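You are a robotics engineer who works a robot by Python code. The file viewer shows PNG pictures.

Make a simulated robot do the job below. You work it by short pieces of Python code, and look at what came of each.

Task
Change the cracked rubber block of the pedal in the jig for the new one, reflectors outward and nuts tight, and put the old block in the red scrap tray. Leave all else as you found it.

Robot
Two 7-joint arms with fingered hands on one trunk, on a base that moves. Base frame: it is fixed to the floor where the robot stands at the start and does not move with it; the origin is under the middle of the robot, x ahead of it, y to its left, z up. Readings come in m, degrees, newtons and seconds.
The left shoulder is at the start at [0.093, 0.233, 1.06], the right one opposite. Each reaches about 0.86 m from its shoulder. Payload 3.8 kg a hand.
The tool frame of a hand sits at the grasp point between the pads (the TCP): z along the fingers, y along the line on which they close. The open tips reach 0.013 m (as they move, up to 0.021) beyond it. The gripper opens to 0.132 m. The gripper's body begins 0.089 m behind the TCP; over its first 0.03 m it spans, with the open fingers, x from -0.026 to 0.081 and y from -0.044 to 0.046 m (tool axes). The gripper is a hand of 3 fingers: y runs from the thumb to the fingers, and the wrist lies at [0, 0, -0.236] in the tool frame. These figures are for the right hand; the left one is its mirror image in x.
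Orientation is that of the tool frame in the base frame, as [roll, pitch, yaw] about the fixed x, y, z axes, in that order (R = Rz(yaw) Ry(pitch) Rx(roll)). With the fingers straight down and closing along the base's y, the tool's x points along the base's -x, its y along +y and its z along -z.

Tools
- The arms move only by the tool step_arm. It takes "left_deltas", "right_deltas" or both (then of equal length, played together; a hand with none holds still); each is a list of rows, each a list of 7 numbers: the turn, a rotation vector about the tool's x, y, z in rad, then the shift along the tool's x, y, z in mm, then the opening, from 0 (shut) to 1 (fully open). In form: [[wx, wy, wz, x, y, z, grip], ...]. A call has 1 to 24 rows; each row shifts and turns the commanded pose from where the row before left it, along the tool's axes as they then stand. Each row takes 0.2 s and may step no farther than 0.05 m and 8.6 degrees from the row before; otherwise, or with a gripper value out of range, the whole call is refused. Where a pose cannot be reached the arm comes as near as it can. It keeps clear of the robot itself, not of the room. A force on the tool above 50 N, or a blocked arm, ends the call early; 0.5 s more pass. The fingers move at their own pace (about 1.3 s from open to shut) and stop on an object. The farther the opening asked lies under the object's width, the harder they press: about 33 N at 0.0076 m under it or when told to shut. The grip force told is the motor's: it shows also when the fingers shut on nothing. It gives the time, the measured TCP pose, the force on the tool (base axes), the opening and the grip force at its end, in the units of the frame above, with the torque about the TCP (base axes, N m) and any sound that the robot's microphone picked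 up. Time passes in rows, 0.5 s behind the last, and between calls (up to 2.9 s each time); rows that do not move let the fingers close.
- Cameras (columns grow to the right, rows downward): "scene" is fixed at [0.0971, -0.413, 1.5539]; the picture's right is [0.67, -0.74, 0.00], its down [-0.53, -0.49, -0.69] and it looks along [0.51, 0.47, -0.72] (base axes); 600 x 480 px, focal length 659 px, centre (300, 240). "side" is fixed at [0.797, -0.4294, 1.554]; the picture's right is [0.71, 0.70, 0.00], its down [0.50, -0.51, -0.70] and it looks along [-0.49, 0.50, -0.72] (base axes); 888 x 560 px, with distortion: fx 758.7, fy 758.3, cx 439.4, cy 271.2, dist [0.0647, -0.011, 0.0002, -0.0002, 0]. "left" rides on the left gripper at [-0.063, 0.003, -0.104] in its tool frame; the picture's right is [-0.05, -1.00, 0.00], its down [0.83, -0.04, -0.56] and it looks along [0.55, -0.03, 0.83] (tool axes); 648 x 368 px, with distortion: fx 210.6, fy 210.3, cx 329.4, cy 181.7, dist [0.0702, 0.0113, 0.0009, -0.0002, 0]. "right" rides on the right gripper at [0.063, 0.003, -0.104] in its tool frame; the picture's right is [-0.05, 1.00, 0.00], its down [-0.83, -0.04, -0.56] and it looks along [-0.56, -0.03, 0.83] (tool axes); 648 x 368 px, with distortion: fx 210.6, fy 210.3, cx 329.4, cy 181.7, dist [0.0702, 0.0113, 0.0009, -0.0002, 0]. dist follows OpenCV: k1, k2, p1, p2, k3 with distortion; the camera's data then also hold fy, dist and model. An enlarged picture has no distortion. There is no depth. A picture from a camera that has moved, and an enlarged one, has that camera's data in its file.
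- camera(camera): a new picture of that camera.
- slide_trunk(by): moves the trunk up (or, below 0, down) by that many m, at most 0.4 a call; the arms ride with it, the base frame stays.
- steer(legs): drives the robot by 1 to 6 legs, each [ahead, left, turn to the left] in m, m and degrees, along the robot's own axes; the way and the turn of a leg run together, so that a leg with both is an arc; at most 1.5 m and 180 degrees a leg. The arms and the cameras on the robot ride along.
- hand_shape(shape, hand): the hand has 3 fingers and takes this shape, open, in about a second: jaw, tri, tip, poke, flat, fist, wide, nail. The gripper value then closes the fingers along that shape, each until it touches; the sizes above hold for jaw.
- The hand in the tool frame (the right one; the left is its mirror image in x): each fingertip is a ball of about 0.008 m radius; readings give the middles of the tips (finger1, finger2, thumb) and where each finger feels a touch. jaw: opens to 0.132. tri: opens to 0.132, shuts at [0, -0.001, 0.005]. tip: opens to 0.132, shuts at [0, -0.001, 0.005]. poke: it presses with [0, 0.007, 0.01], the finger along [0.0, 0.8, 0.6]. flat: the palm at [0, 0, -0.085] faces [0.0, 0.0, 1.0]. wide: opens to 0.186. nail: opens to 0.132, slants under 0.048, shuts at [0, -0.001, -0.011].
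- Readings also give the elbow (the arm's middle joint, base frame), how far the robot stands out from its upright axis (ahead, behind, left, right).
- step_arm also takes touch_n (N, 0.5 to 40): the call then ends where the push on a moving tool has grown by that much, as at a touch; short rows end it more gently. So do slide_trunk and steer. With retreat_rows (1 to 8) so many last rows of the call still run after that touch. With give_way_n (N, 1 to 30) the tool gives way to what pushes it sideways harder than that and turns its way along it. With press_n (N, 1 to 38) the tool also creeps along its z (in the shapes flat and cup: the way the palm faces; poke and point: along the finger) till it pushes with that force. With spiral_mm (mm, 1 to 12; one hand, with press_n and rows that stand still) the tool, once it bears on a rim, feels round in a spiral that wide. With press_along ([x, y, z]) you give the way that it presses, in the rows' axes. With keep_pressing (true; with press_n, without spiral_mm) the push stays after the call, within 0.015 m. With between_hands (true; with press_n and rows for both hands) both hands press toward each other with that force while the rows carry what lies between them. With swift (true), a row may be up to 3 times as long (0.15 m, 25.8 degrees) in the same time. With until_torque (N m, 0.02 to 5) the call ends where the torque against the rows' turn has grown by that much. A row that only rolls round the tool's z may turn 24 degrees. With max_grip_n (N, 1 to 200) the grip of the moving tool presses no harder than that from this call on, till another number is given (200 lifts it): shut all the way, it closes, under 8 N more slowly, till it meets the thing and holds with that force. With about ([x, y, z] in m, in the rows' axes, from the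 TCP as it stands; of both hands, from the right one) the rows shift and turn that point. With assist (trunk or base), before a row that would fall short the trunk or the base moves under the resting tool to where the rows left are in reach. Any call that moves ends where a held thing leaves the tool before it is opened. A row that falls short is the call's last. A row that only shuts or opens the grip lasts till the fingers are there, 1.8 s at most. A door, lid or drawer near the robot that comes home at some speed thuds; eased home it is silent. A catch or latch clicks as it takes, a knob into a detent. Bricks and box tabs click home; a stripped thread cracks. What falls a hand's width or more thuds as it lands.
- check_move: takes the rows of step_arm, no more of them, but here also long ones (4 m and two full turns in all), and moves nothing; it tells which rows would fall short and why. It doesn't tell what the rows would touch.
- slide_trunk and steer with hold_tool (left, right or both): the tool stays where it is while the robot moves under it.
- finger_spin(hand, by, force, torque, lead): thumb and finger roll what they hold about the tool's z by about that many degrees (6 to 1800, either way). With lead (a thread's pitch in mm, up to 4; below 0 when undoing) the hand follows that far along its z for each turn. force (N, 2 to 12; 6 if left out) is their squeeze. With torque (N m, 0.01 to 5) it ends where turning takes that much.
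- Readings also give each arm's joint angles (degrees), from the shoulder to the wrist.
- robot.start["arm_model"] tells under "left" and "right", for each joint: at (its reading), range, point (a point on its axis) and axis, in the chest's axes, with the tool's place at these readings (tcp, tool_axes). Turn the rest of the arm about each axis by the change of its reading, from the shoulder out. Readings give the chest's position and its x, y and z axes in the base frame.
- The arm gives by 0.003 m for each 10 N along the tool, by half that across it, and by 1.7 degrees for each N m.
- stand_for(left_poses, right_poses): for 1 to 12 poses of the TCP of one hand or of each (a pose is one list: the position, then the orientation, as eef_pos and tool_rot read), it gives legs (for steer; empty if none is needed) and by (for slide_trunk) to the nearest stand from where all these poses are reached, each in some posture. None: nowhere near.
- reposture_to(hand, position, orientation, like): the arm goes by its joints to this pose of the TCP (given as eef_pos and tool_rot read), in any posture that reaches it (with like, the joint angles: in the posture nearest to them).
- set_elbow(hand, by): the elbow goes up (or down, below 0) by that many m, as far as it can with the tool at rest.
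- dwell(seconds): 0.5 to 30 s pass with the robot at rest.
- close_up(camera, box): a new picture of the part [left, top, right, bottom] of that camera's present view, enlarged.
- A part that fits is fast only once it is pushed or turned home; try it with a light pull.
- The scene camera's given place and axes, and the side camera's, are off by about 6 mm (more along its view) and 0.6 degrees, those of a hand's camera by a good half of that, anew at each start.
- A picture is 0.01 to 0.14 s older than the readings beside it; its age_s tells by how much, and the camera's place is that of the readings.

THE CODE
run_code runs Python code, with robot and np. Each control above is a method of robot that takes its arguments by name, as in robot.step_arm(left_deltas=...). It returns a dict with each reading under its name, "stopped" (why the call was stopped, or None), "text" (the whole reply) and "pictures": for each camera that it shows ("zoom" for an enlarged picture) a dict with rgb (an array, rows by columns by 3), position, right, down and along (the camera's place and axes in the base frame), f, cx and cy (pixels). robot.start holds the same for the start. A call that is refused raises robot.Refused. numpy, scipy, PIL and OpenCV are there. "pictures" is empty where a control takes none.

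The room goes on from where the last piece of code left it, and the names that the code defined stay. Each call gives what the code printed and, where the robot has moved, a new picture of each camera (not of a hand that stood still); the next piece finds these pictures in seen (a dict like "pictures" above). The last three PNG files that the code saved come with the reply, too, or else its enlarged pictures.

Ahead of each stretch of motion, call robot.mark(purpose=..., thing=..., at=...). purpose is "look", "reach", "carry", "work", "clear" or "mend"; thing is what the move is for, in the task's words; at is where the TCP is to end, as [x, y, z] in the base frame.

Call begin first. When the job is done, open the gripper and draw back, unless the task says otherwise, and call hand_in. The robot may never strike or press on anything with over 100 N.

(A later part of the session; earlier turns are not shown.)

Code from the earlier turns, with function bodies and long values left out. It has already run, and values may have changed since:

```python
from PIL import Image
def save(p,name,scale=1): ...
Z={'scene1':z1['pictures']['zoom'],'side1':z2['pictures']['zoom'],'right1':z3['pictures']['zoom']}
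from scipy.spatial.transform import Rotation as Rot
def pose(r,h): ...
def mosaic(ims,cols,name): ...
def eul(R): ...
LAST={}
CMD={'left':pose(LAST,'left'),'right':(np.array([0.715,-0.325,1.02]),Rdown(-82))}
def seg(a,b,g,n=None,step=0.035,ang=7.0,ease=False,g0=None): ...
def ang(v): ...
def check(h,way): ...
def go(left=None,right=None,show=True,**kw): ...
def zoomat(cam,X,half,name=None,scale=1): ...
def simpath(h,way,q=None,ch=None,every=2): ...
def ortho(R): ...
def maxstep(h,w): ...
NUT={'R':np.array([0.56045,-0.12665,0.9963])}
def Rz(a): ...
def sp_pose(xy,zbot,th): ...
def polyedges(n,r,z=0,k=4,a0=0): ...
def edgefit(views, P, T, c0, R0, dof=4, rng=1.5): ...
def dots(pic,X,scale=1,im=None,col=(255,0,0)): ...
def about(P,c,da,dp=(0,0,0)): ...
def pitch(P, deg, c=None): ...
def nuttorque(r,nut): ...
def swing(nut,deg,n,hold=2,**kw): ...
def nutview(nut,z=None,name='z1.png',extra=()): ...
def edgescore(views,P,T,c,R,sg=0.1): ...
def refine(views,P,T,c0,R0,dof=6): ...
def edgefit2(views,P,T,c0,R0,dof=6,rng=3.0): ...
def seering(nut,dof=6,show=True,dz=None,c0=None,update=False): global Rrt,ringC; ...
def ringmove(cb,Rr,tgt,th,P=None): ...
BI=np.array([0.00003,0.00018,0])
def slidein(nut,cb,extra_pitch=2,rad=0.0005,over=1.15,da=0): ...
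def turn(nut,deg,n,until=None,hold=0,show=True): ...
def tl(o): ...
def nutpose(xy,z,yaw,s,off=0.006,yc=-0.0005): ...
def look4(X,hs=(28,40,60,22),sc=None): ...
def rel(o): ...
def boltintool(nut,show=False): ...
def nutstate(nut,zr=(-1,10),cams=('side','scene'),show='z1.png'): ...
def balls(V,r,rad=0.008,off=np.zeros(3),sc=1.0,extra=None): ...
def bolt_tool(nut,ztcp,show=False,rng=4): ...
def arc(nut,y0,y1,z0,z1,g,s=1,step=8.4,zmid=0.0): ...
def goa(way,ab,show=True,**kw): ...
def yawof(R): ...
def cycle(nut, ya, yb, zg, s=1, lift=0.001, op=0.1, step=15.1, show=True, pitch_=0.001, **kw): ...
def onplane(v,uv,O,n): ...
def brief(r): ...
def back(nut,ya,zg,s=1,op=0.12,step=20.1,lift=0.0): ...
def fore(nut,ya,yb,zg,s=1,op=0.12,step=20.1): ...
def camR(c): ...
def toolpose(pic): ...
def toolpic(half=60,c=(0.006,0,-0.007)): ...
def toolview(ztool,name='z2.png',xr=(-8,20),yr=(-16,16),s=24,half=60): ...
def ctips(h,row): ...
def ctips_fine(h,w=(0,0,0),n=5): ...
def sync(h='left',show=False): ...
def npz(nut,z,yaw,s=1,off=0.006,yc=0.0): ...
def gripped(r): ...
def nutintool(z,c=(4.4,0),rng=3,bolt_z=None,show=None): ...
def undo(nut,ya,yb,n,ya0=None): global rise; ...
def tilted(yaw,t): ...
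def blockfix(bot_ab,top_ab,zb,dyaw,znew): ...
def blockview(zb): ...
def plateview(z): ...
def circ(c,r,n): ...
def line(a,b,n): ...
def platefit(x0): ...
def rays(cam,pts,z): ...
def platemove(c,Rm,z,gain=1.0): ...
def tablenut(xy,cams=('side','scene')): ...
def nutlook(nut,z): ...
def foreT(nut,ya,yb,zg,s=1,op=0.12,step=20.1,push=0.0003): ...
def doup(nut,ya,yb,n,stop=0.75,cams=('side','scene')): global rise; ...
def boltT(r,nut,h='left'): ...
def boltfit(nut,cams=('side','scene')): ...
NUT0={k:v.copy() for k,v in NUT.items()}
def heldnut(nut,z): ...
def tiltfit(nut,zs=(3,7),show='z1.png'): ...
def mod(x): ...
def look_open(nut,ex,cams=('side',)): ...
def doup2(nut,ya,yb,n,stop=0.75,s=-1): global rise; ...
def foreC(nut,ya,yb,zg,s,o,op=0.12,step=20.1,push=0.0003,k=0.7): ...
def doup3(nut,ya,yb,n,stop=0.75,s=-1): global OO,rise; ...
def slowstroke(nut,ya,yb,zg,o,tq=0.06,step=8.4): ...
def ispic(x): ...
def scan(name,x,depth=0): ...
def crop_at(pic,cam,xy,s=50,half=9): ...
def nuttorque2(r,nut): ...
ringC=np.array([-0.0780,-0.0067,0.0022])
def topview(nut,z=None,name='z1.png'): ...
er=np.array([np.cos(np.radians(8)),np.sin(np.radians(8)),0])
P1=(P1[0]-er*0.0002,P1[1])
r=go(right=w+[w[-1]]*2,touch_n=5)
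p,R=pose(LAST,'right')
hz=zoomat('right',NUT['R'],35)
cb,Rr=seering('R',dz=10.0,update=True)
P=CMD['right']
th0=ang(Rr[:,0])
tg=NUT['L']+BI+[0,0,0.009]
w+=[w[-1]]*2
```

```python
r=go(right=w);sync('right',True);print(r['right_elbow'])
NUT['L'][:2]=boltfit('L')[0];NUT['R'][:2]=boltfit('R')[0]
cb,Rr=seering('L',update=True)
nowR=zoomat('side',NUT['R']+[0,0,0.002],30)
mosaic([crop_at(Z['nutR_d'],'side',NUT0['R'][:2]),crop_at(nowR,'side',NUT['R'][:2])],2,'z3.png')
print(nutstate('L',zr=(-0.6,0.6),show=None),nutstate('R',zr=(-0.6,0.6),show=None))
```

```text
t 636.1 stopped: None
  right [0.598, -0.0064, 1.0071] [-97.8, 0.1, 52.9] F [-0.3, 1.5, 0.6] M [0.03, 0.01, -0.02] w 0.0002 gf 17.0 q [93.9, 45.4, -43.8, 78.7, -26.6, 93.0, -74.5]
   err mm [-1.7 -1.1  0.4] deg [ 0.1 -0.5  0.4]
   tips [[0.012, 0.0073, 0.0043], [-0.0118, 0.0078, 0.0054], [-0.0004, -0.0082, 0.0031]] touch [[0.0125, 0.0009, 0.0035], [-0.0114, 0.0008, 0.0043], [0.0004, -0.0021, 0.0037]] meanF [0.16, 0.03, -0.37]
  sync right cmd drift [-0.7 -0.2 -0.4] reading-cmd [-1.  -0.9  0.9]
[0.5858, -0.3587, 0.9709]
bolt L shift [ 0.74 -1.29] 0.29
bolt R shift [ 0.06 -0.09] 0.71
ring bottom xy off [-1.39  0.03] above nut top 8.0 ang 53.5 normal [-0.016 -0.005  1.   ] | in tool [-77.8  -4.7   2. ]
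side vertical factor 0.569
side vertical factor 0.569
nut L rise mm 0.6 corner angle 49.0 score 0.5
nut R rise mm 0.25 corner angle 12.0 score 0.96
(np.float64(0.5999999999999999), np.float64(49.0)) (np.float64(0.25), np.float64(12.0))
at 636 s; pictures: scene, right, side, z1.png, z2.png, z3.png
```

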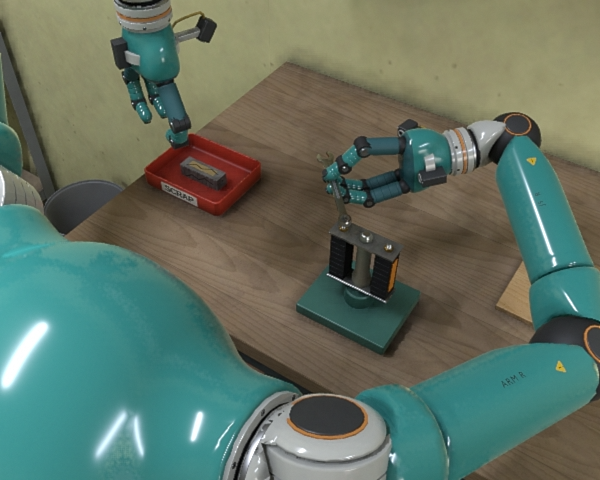

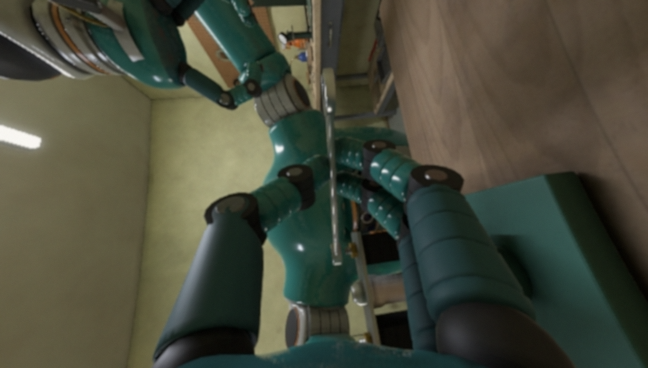

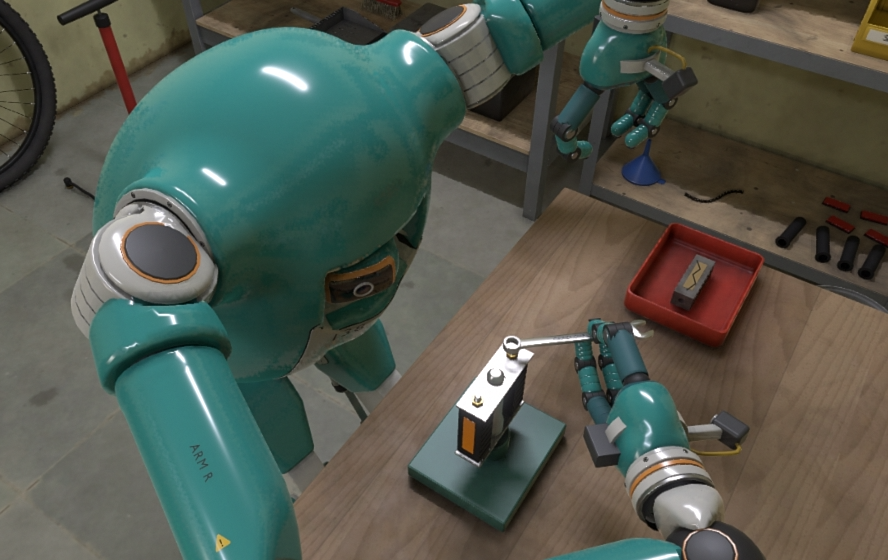

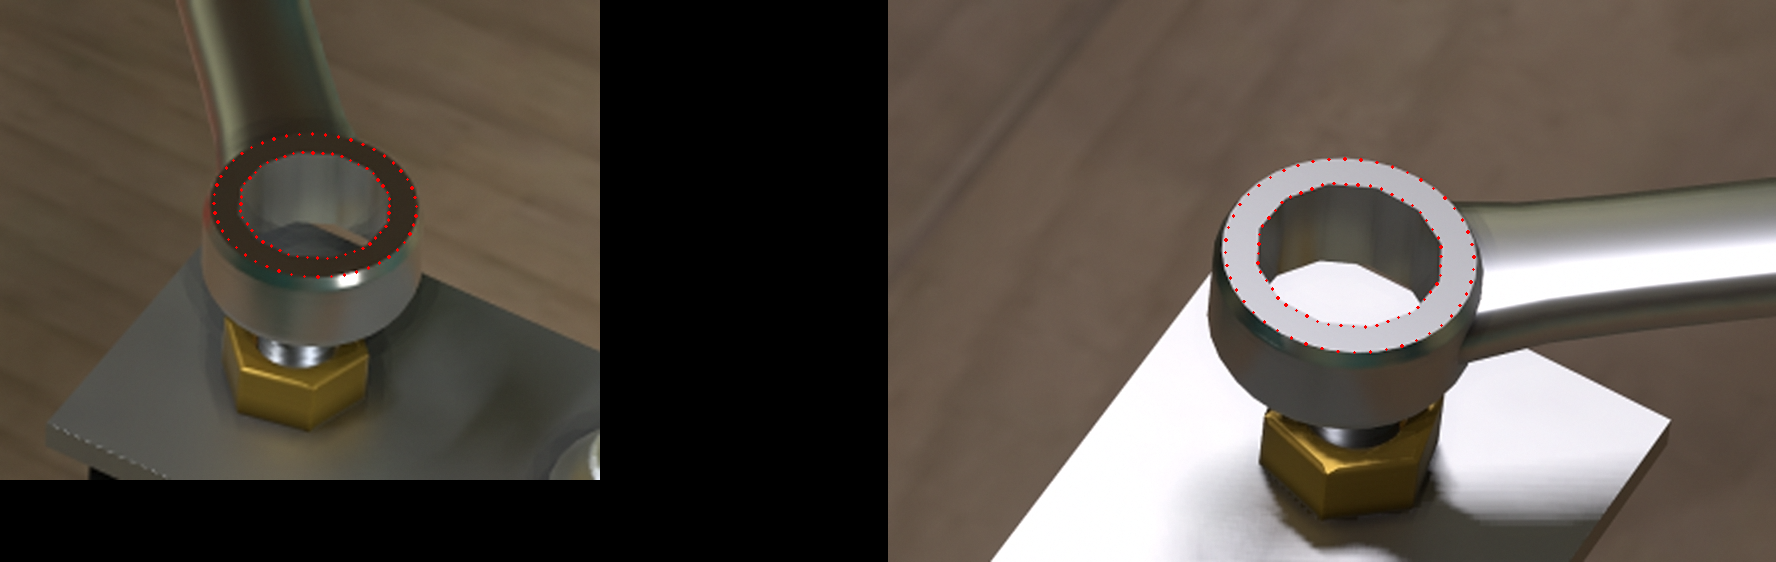

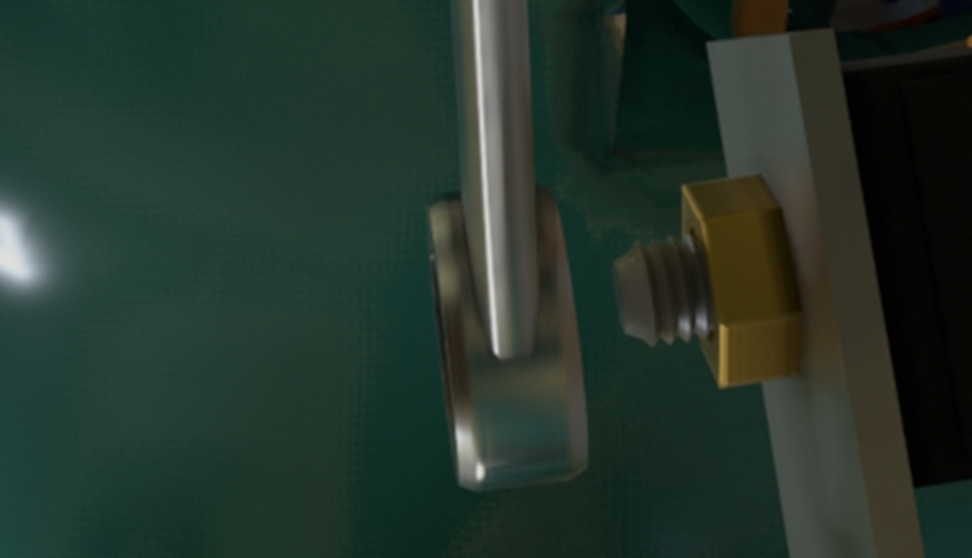

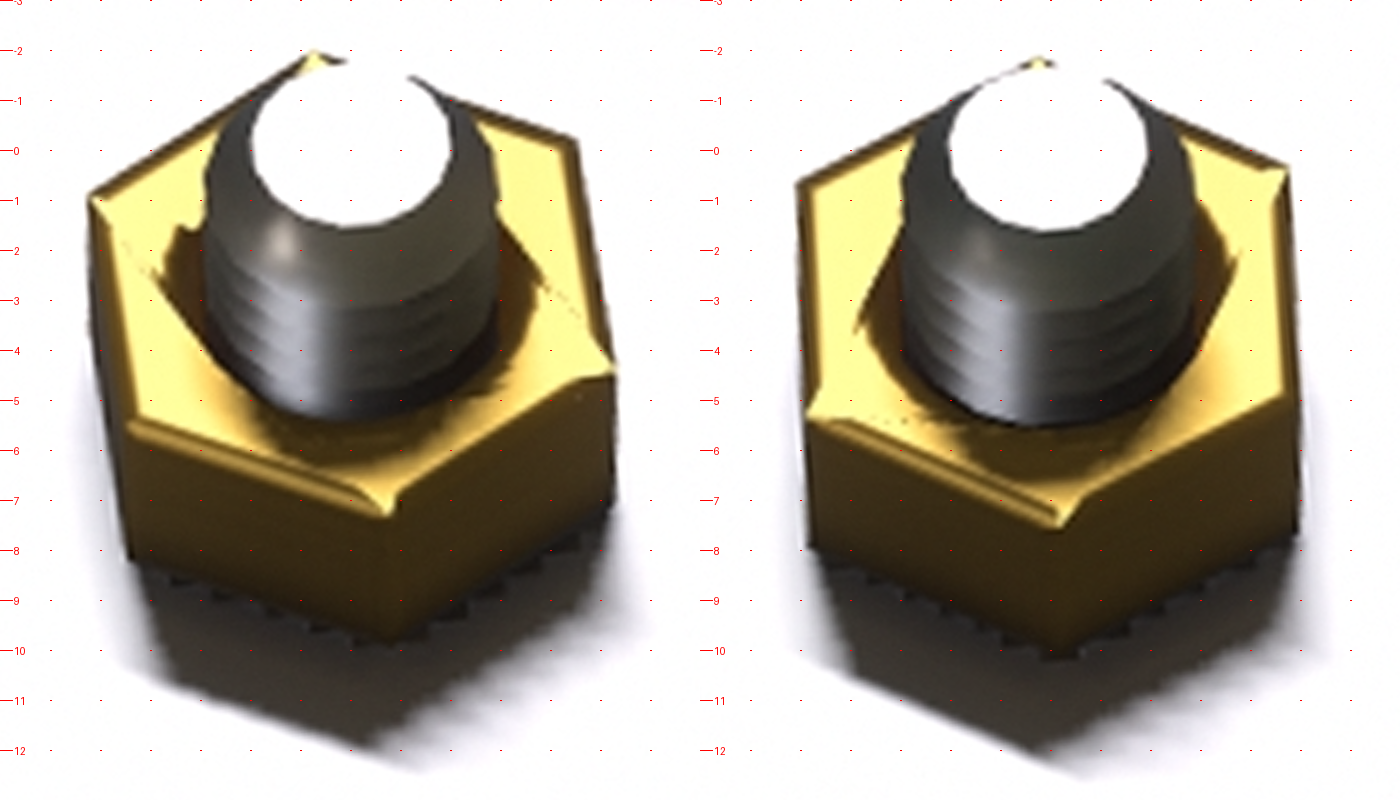

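```python
NUT['L'][:2]+=np.array([-0.00074+0.0001,0.00129-0.00005]);print(NUT)
print(nutstate('L',zr=(-0.6,0.6),show=None))
cb,Rr=seering('L',update=True,show=False)
P=CMD['right']
T=ringmove(cb,Rr,NUT['L']+BI+[0,0,0.0015],53.0);mid=ringmove(cb,Rr,NUT['L']+BI+[0,0,0.0065],53.0)
w=seg(P,mid,0,n=1)+seg(mid,T,0,n=3)+[(T[0],T[1],0)]*2
r=go(right=w);sync('right',True)
cb,Rr=seering('L',update=True)
```

```text
{'R': array([ 0.5612, -0.1264,  0.9963]), 'L': array([ 0.5499, -0.0657,  0.9961])}
nut L rise mm -0.15 corner angle 51.0 score 0.63
(np.float64(-0.15000000000000002), np.float64(51.0))
ring bottom xy off [-0.75 -1.23] above nut top 8.02 ang 53.8 normal [-0.019 -0.003  1.   ] | in tool [-77.9  -4.7   2. ]
t 637.3 stopped: None
  right [0.6006, -0.0053, 0.9986] [-97.3, 1.2, 51.9] F [0.3, -0.2, -1.1] M [-0.04, 0.03, 0.0] w 0.0002 gf 17.2 q [92.9, 45.5, -44.0, 78.7, -26.7, 92.3, -74.5]
   err mm [-0.  -0.5  0. ] deg [-0.3 -0.5  0.2]
   tips [[0.012, 0.0073, 0.0043], [-0.0118, 0.0078, 0.0054], [-0.0004, -0.0082, 0.0031]] touch [[0.0123, 0.0001, 0.0038], [-0.0128, 0.001, 0.0034], [0.0003, -0.002, 0.005]] meanF [0.15, -0.65, 0.02]
  sync right cmd drift [-0.  -0.1 -0.2] reading-cmd [-0.  -0.4  0.2]
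ring bottom xy off [0.48 0.42] above nut top 1.56 ang 51.6 normal [-0.004  0.005  1.   ] | in tool [-78.3  -5.2   2. ]
at 637 s; pictures: scene, right, side, z1.png, z2.png
```

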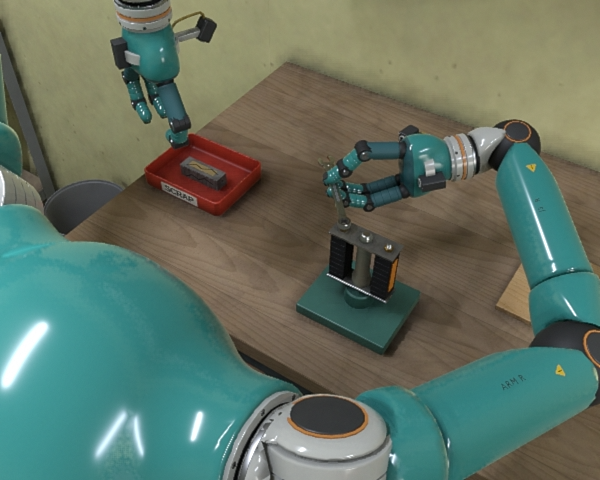

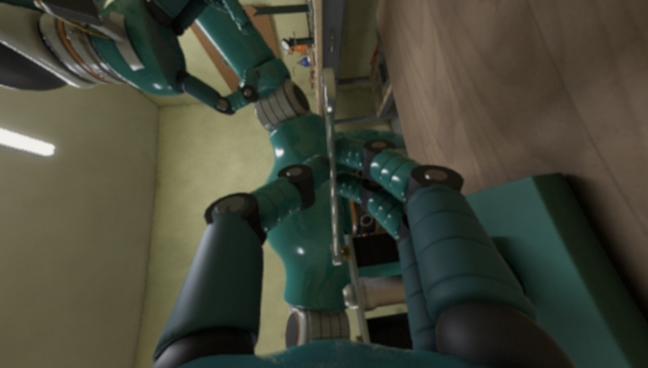

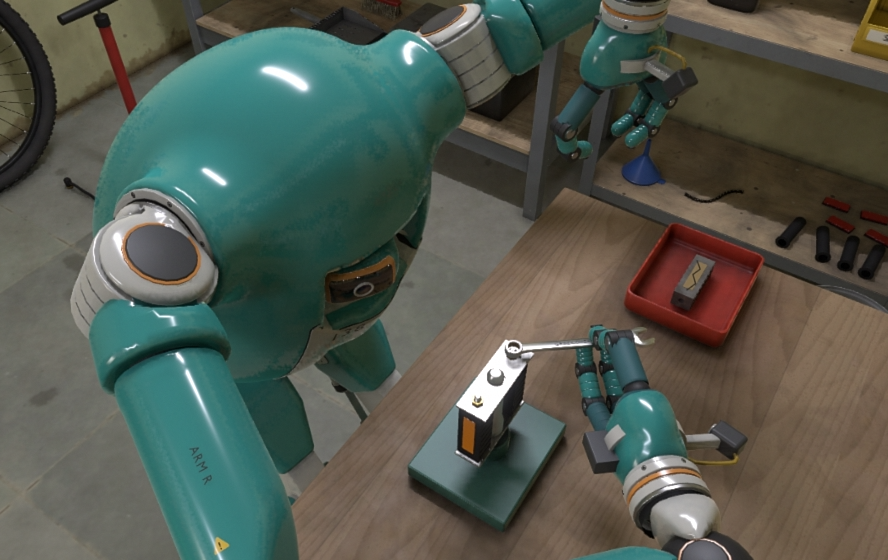

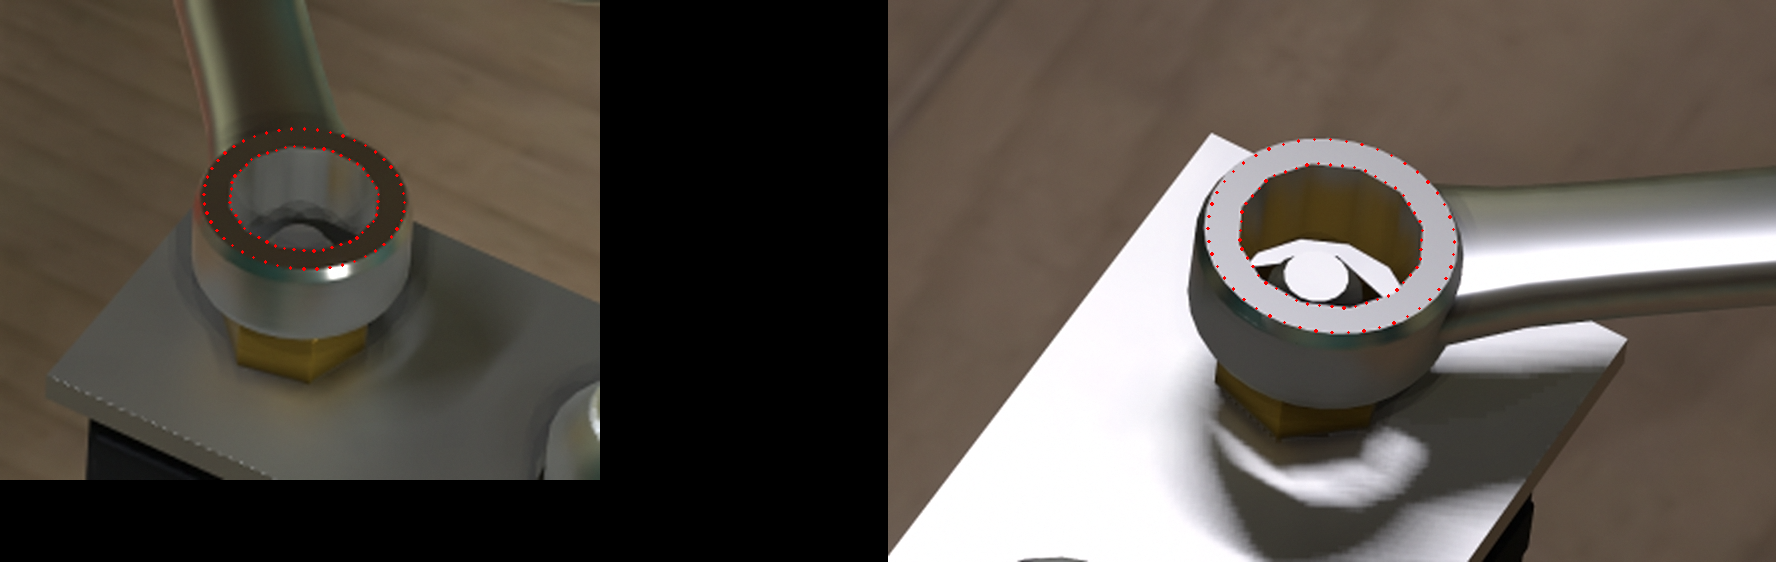

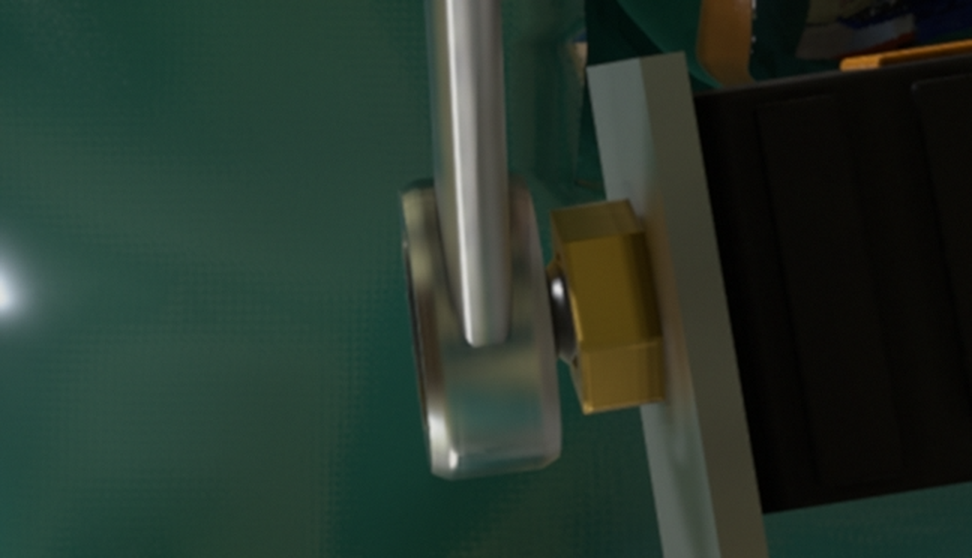

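```python
P=CMD['right']
T=ringmove(cb,Rr,NUT['L']+BI+[0,0,0.0008],52.3)
w=seg(P,T,0,n=2)+[(T[0],T[1],0)]+[(*pitch(T,d),0) for d in (1.5,3,4.5,6,6,6)]
r=go(right=w);sync('right',True)
cb,Rr=seering('L',dz=-2.0)
```

```text
t 639.2 stopped: None
  right [0.5995, -0.0048, 0.9978] [-96.8, -4.6, 52.9] F [-1.3, -0.1, 0.3] M [-0.03, 0.04, 0.02] w 0.0003 gf 16.9 q [91.9, 44.4, -42.4, 78.7, -27.7, 92.8, -79.4]
   err mm [ 0.1 -0.2  0.1] deg [-0.4 -0.2  0.4]
   tips [[0.012, 0.0073, 0.0043], [-0.0118, 0.0065, 0.0037], [-0.0003, -0.0081, 0.0034]] touch [[0.0122, 0.0018, 0.0039], [-0.0113, 0.0003, 0.0041], [0.0, -0.0027, 0.0044]] meanF [-0.47, -0.5, 0.32]
  sync right cmd drift [0.  0.1 0.1] reading-cmd [ 0.  -0.3 -0. ]
ring bottom xy off [0.19 0.66] above nut top -0.46 ang 54.2 normal [-0.026 -0.005  1.   ] | in tool [-77.3 -11.9   1.9]
at 639 s; pictures: scene, right, side, z1.png, z2.png
```

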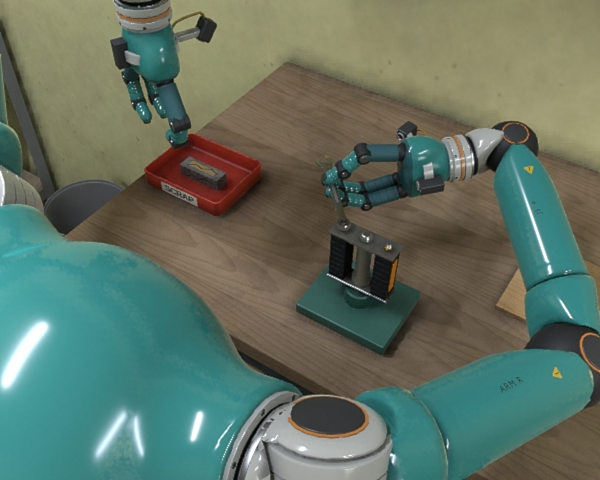

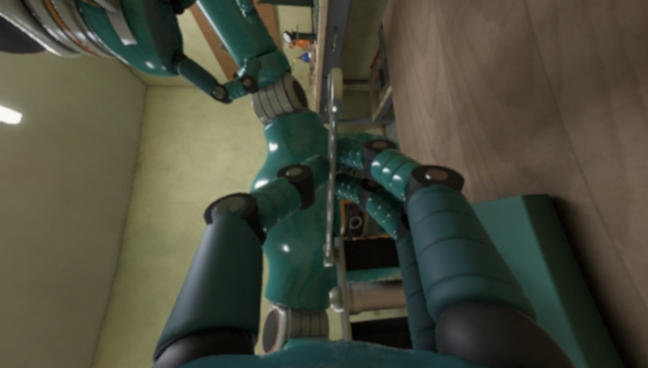

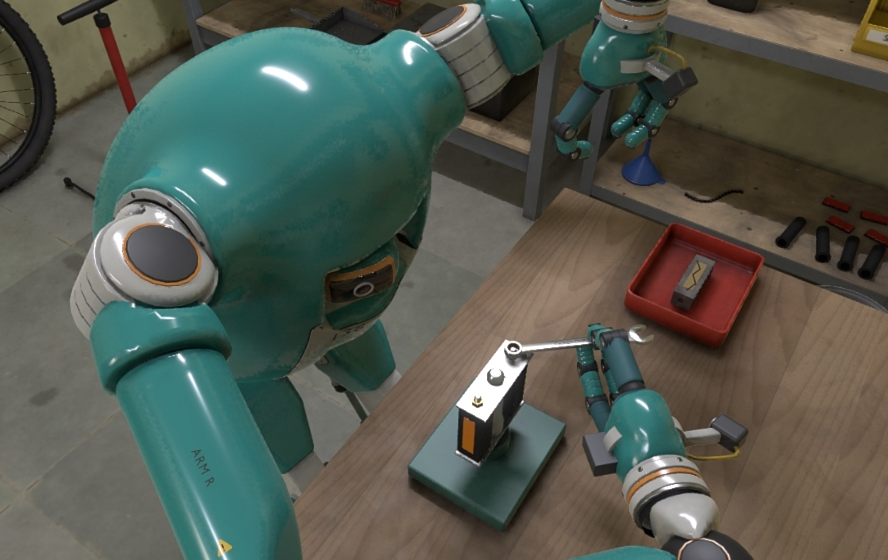

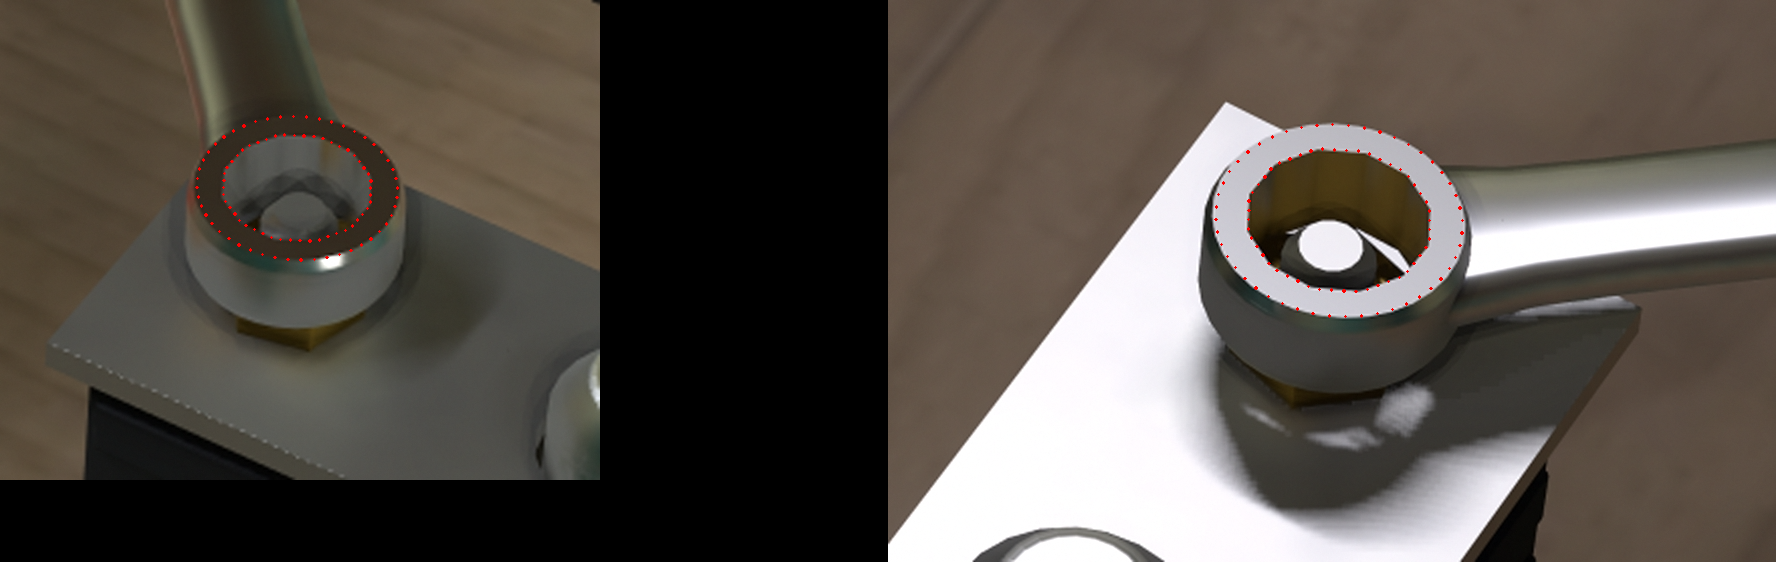

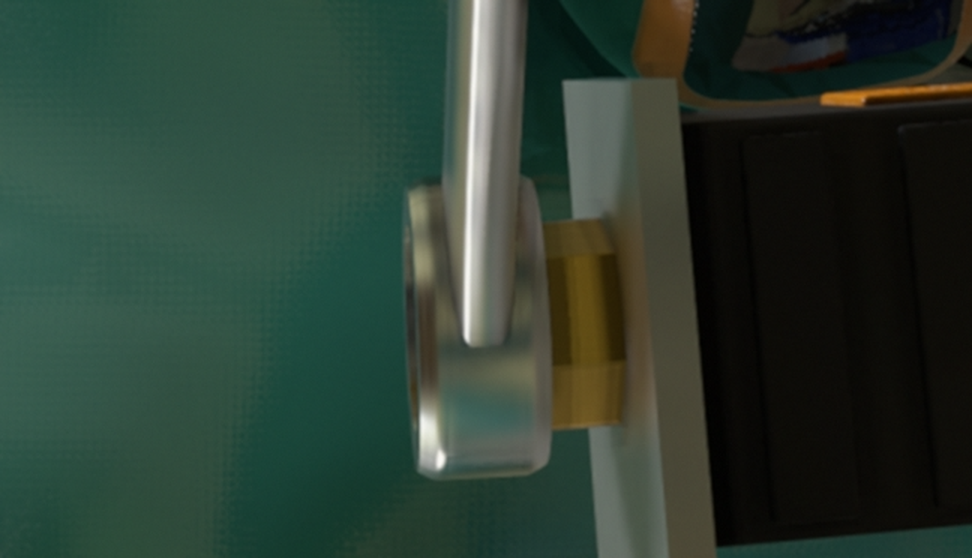

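```python
r=slidein('L',cb,extra_pitch=1.5,rad=0.0004,over=1.15,da=-1);sync('right',True)
cb,Rr=seering('L',dz=-2.5)
```

```text
t 641.7 stopped: None
  right [0.5997, -0.0059, 0.9975] [-96.7, -6.4, 51.6] F [0.8, 1.7, 0.2] M [-0.02, 0.0, 0.0] w 0.0003 gf 17.0 q [91.5, 45.9, -42.8, 80.2, -27.1, 90.9, -81.4]
   err mm [-0.6  0.  -0.3] deg [-0.1 -0.3  0.1]
   tips [[0.012, 0.0073, 0.0043], [-0.0118, 0.0065, 0.0037], [-0.0003, -0.0081, 0.0034]] touch [[0.0128, 0.0022, 0.0035], [-0.011, 0.0003, 0.004], [-0.0001, -0.0023, 0.0038]] meanF [1.2, 1.82, 0.51]
  sync right cmd drift [ 0.2 -0.2  0.1] reading-cmd [-0.8  0.3 -0.4]
ring bottom xy off [0.21 0.19] above nut top -4.36 ang 50.6 normal [-0.053 -0.041  0.998] | in tool [-77.3 -10.6   0.8]
at 642 s; pictures: scene, side, z1.png, z2.png
```

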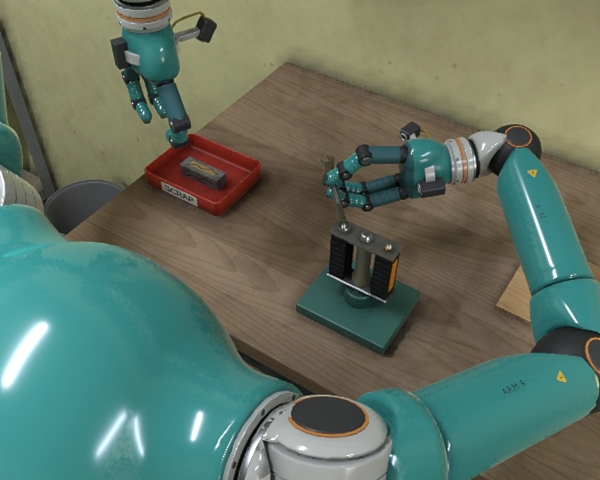

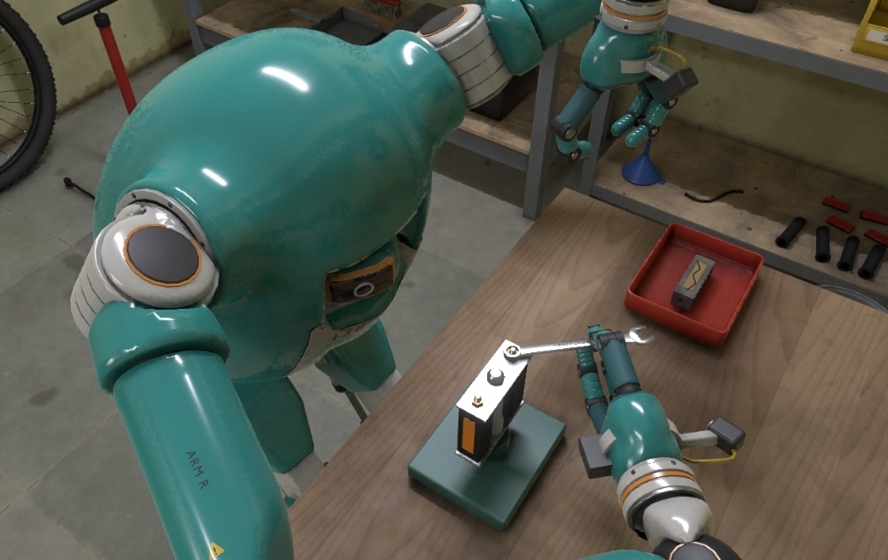

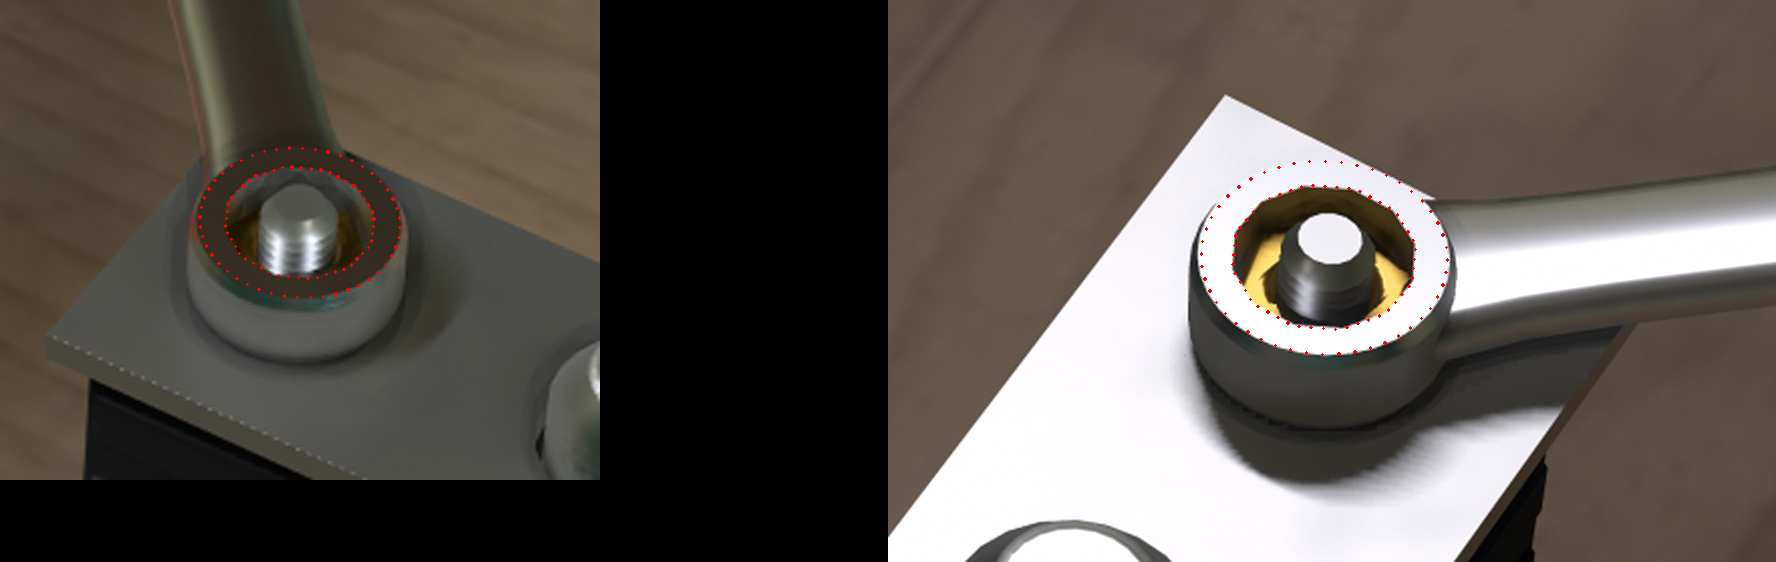

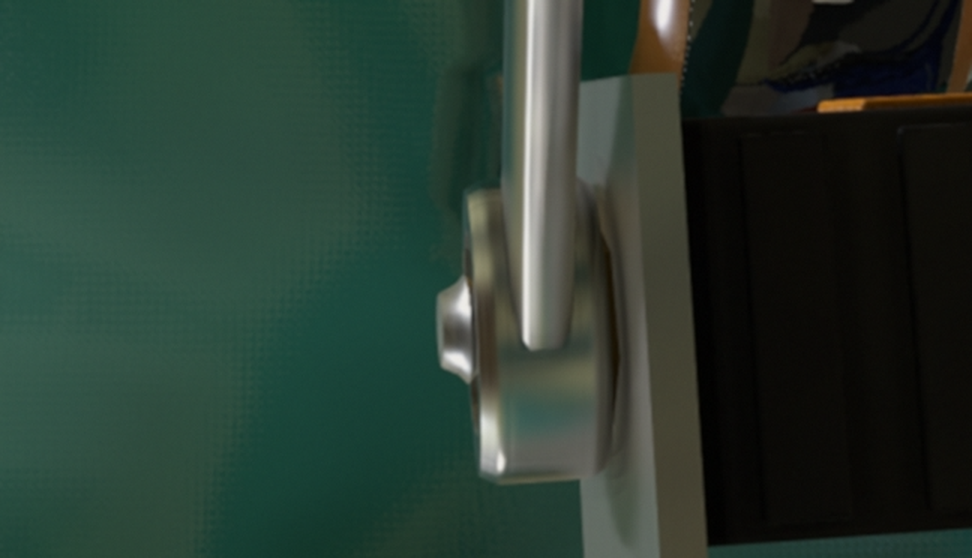

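```python
robot.mark(purpose='work',thing='left nut (spanner)',at=[float(x) for x in about(CMD['right'],NUT['L'],-48)[0]])
P=CMD['right'];cc=cb+[0,0,0.003];er=np.array([np.cos(np.radians(52)),np.sin(np.radians(52)),0])
P=(P[0]+er*0.0003,P[1])
w=[(*about(pitch(P,-3.6*i/3,cc),NUT['L'],-12*i/6),0) for i in (1,2,3)]+[(*about(pitch(P,-3.6,cc),NUT['L'],-12*i/6),0) for i in (4,5,6)]
r=go(right=w+[w[-1]]*3);sync('right',True);print('torque',nuttorque(r,'L'),nuttorque2(r,'L'))
for k in range(2):
    if r['stopped'] is None and nuttorque2(r,'L')<0.24:
        r=turn('L',-17,8,until=0.12,hold=3);sync('right',True);print('by force',nuttorque2(r,'L'))
cb,Rr=seering('L',dz=-4.6,show=False);boltfit('R');topview('L');print([l for l in r['text'].split('\n') if 'sound' in l or 'hear' in l])
```

```text
t 643.6 stopped: None
  right [0.6121, -0.0171, 0.9926] [-96.6, -2.8, 39.7] F [-1.5, 1.0, 0.6] M [-0.02, 0.02, 0.05] w 0.0001 gf 17.3 q [85.9, 53.3, -40.6, 88.9, -27.7, 79.4, -76.6]
   err mm [ 0.   0.7 -0.4] deg [-0.1 -0.2  0.2]
   tips [[0.012, 0.0073, 0.0043], [-0.0121, 0.0055, 0.0053], [-0.0003, -0.0081, 0.0034]] touch [[0.0112, 0.0021, 0.0039], [-0.0116, 0.0, 0.0041], [0.0009, -0.0029, 0.004]] meanF [-0.77, 1.66, 0.74]
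  sync right cmd drift [-0.1  0.2  0.1] reading-cmd [ 0.1  0.4 -0.5]
torque 0.191 0.141
t 645.9 stopped None turned -16.7 torque 0.172 elbow [0.5197, -0.474, 0.955]
  right [0.6235, -0.0374, 0.992] [-96.5, -2.7, 22.7] F [-1.0, 1.4, 1.0] M [-0.01, 0.01, 0.03] w 0.0 gf 17.1 q [76.4, 64.1, -35.1, 102.7, -28.9, 61.5, -73.2]
   err mm [ 0.2  0.4 -1.1] deg [-0.1 -0.   0.3]
   tips [[0.012, 0.0073, 0.0043], [-0.0121, 0.0055, 0.0053], [-0.0004, -0.0088, 0.0037]] touch [[0.0122, 0.0017, 0.0045], [-0.0112, -0.0004, 0.0033], [-0.0003, -0.0026, 0.0028]] meanF [-1.11, 1.5, 0.46]
  sync right cmd drift [0.1 0.1 0.1] reading-cmd [ 0.1  0.3 -1.2]
by force 0.142
t 648.2 stopped None turned -16.7 torque 0.208 elbow [0.4667, -0.5262, 0.9785]
  right [0.6274, -0.0601, 0.9928] [-96.6, -2.9, 5.8] F [-1.2, 1.3, -0.4] M [0.02, 0.01, 0.03] w 0.0 gf 17.0 q [65.7, 76.0, -30.0, 117.1, -28.9, 40.8, -70.8]
   err mm [-1.   0.4 -0.4] deg [-0.2 -0.2  0.3]
   tips [[0.012, 0.0073, 0.0043], [-0.0121, 0.0055, 0.0053], [-0.0004, -0.0088, 0.0037]] touch [[0.0122, 0.0023, 0.0042], [-0.0113, 0.0002, 0.0036], [-0.0003, -0.0026, 0.0036]] meanF [-1.52, 2.19, 0.12]
  sync right cmd drift [ 0.2 -0.   0. ] reading-cmd [-1.1  0.4 -0.4]
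by force 0.178
ring bottom xy off [0.05 0.19] above nut top -4.62 ang 6.7 normal [ 0.002 -0.018  1.   ] | in tool [-77.2 -10.3   1.2]
bolt R shift [-0.01 -0.01] 0.72
[]
at 648 s; pictures: scene, right, side, z1.png
```

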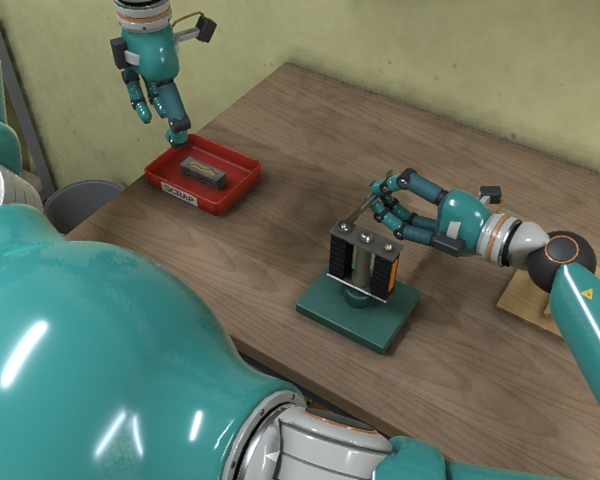

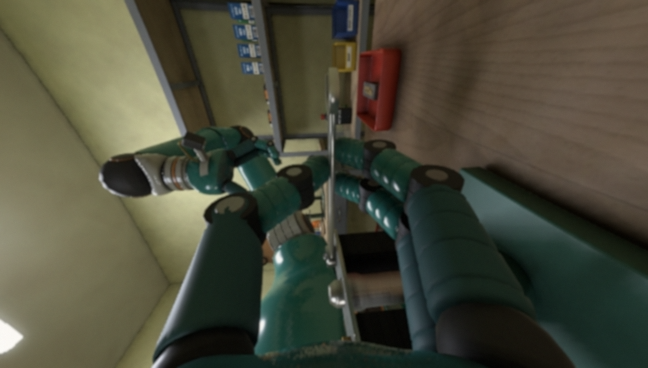

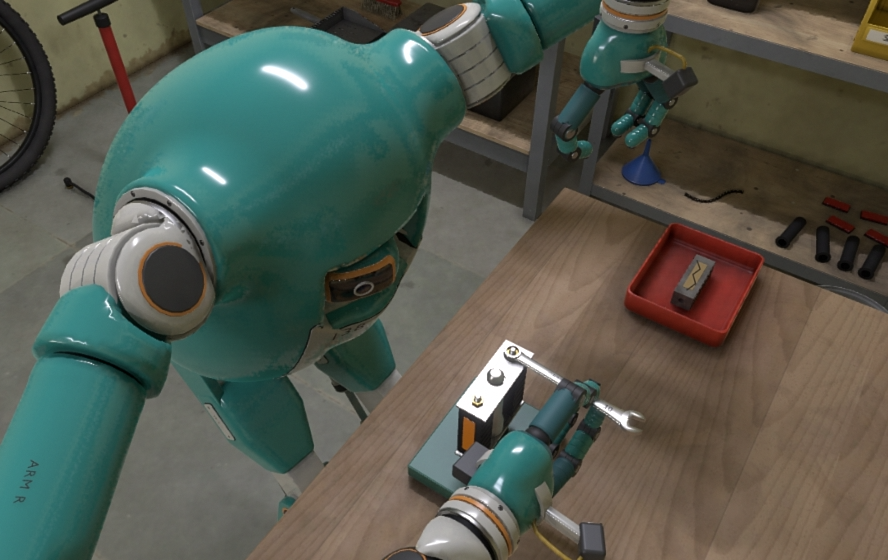

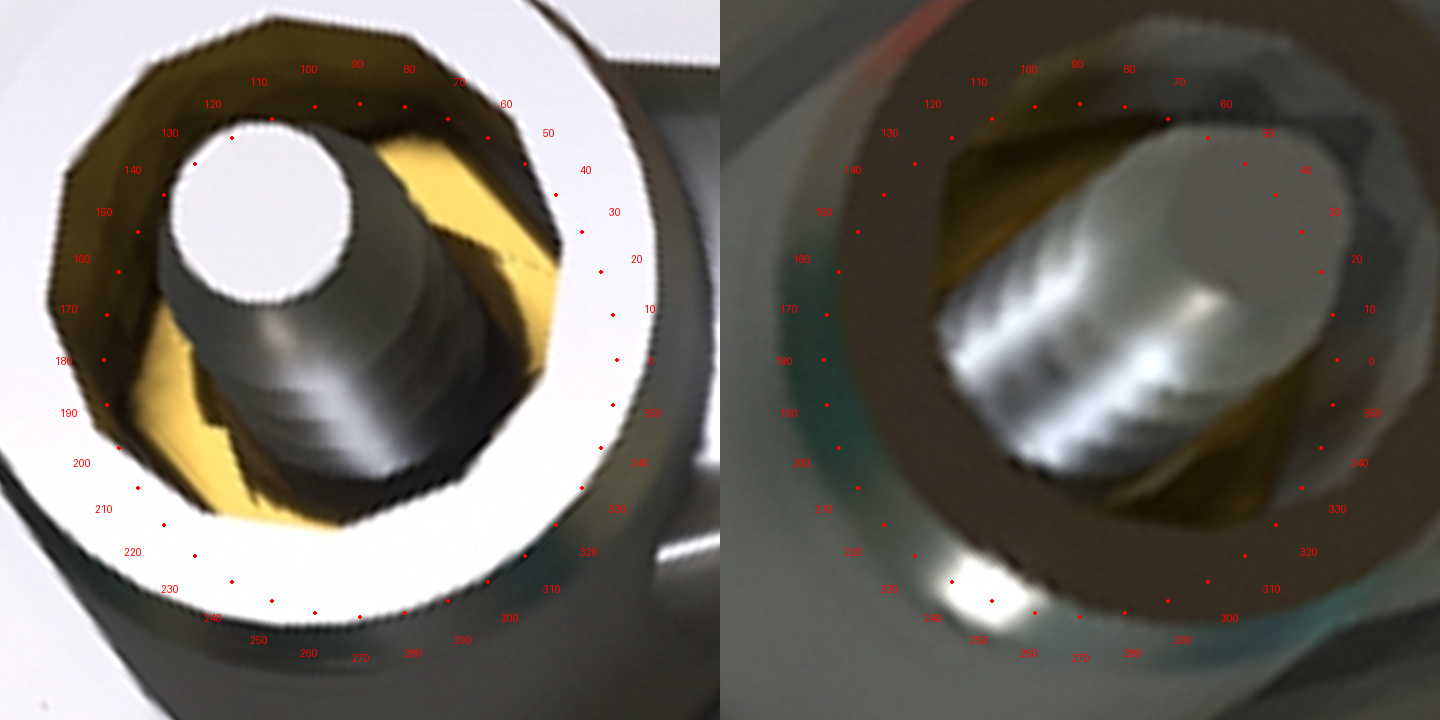

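```python
r=turn('L',-17,9,until=0.10,hold=4);sync('right',True);print('by force',nuttorque2(r,'L'))
cb,Rr=seering('L',dz=-4.6,show=False);boltfit('R',('side',));topview('L');print([l for l in r['text'].split('\n') if 'sound' in l or 'hear' in l])
```

```text
t 650.9 stopped None turned -16.6 torque 0.204 elbow [0.4178, -0.5611, 1.0171]
  right [0.6266, -0.0825, 0.9941] [-96.6, -3.0, -11.1] F [-3.9, 3.5, -0.1] M [0.03, 0.03, 0.02] w 0.0008 gf 17.0 q [52.5, 87.9, -22.6, 131.3, -28.4, 17.9, -68.7]
   err mm [-0.   1.2  0.9] deg [-0.2 -0.2  0.4]
   tips [[0.012, 0.0073, 0.0043], [-0.012, 0.0066, 0.0042], [-0.0003, -0.0074, 0.0037]] touch [[0.012, 0.0025, 0.0046], [-0.0108, 0.0015, 0.0031], [-0.0001, -0.0022, 0.0039]] meanF [-2.87, 3.03, 0.2]
  sync right cmd drift [0.1 0.1 0. ] reading-cmd [-0.1  1.2  0.8]
by force 0.184
ring bottom xy off [0.05 0.18] above nut top -4.65 ang -9.0 normal [ 0.002 -0.02   1.   ] | in tool [-78.1  -9.1   0.7]
bolt R shift [-0.01 -0.01] 0.53
[]
at 651 s; pictures: scene, right, side, z1.png
```

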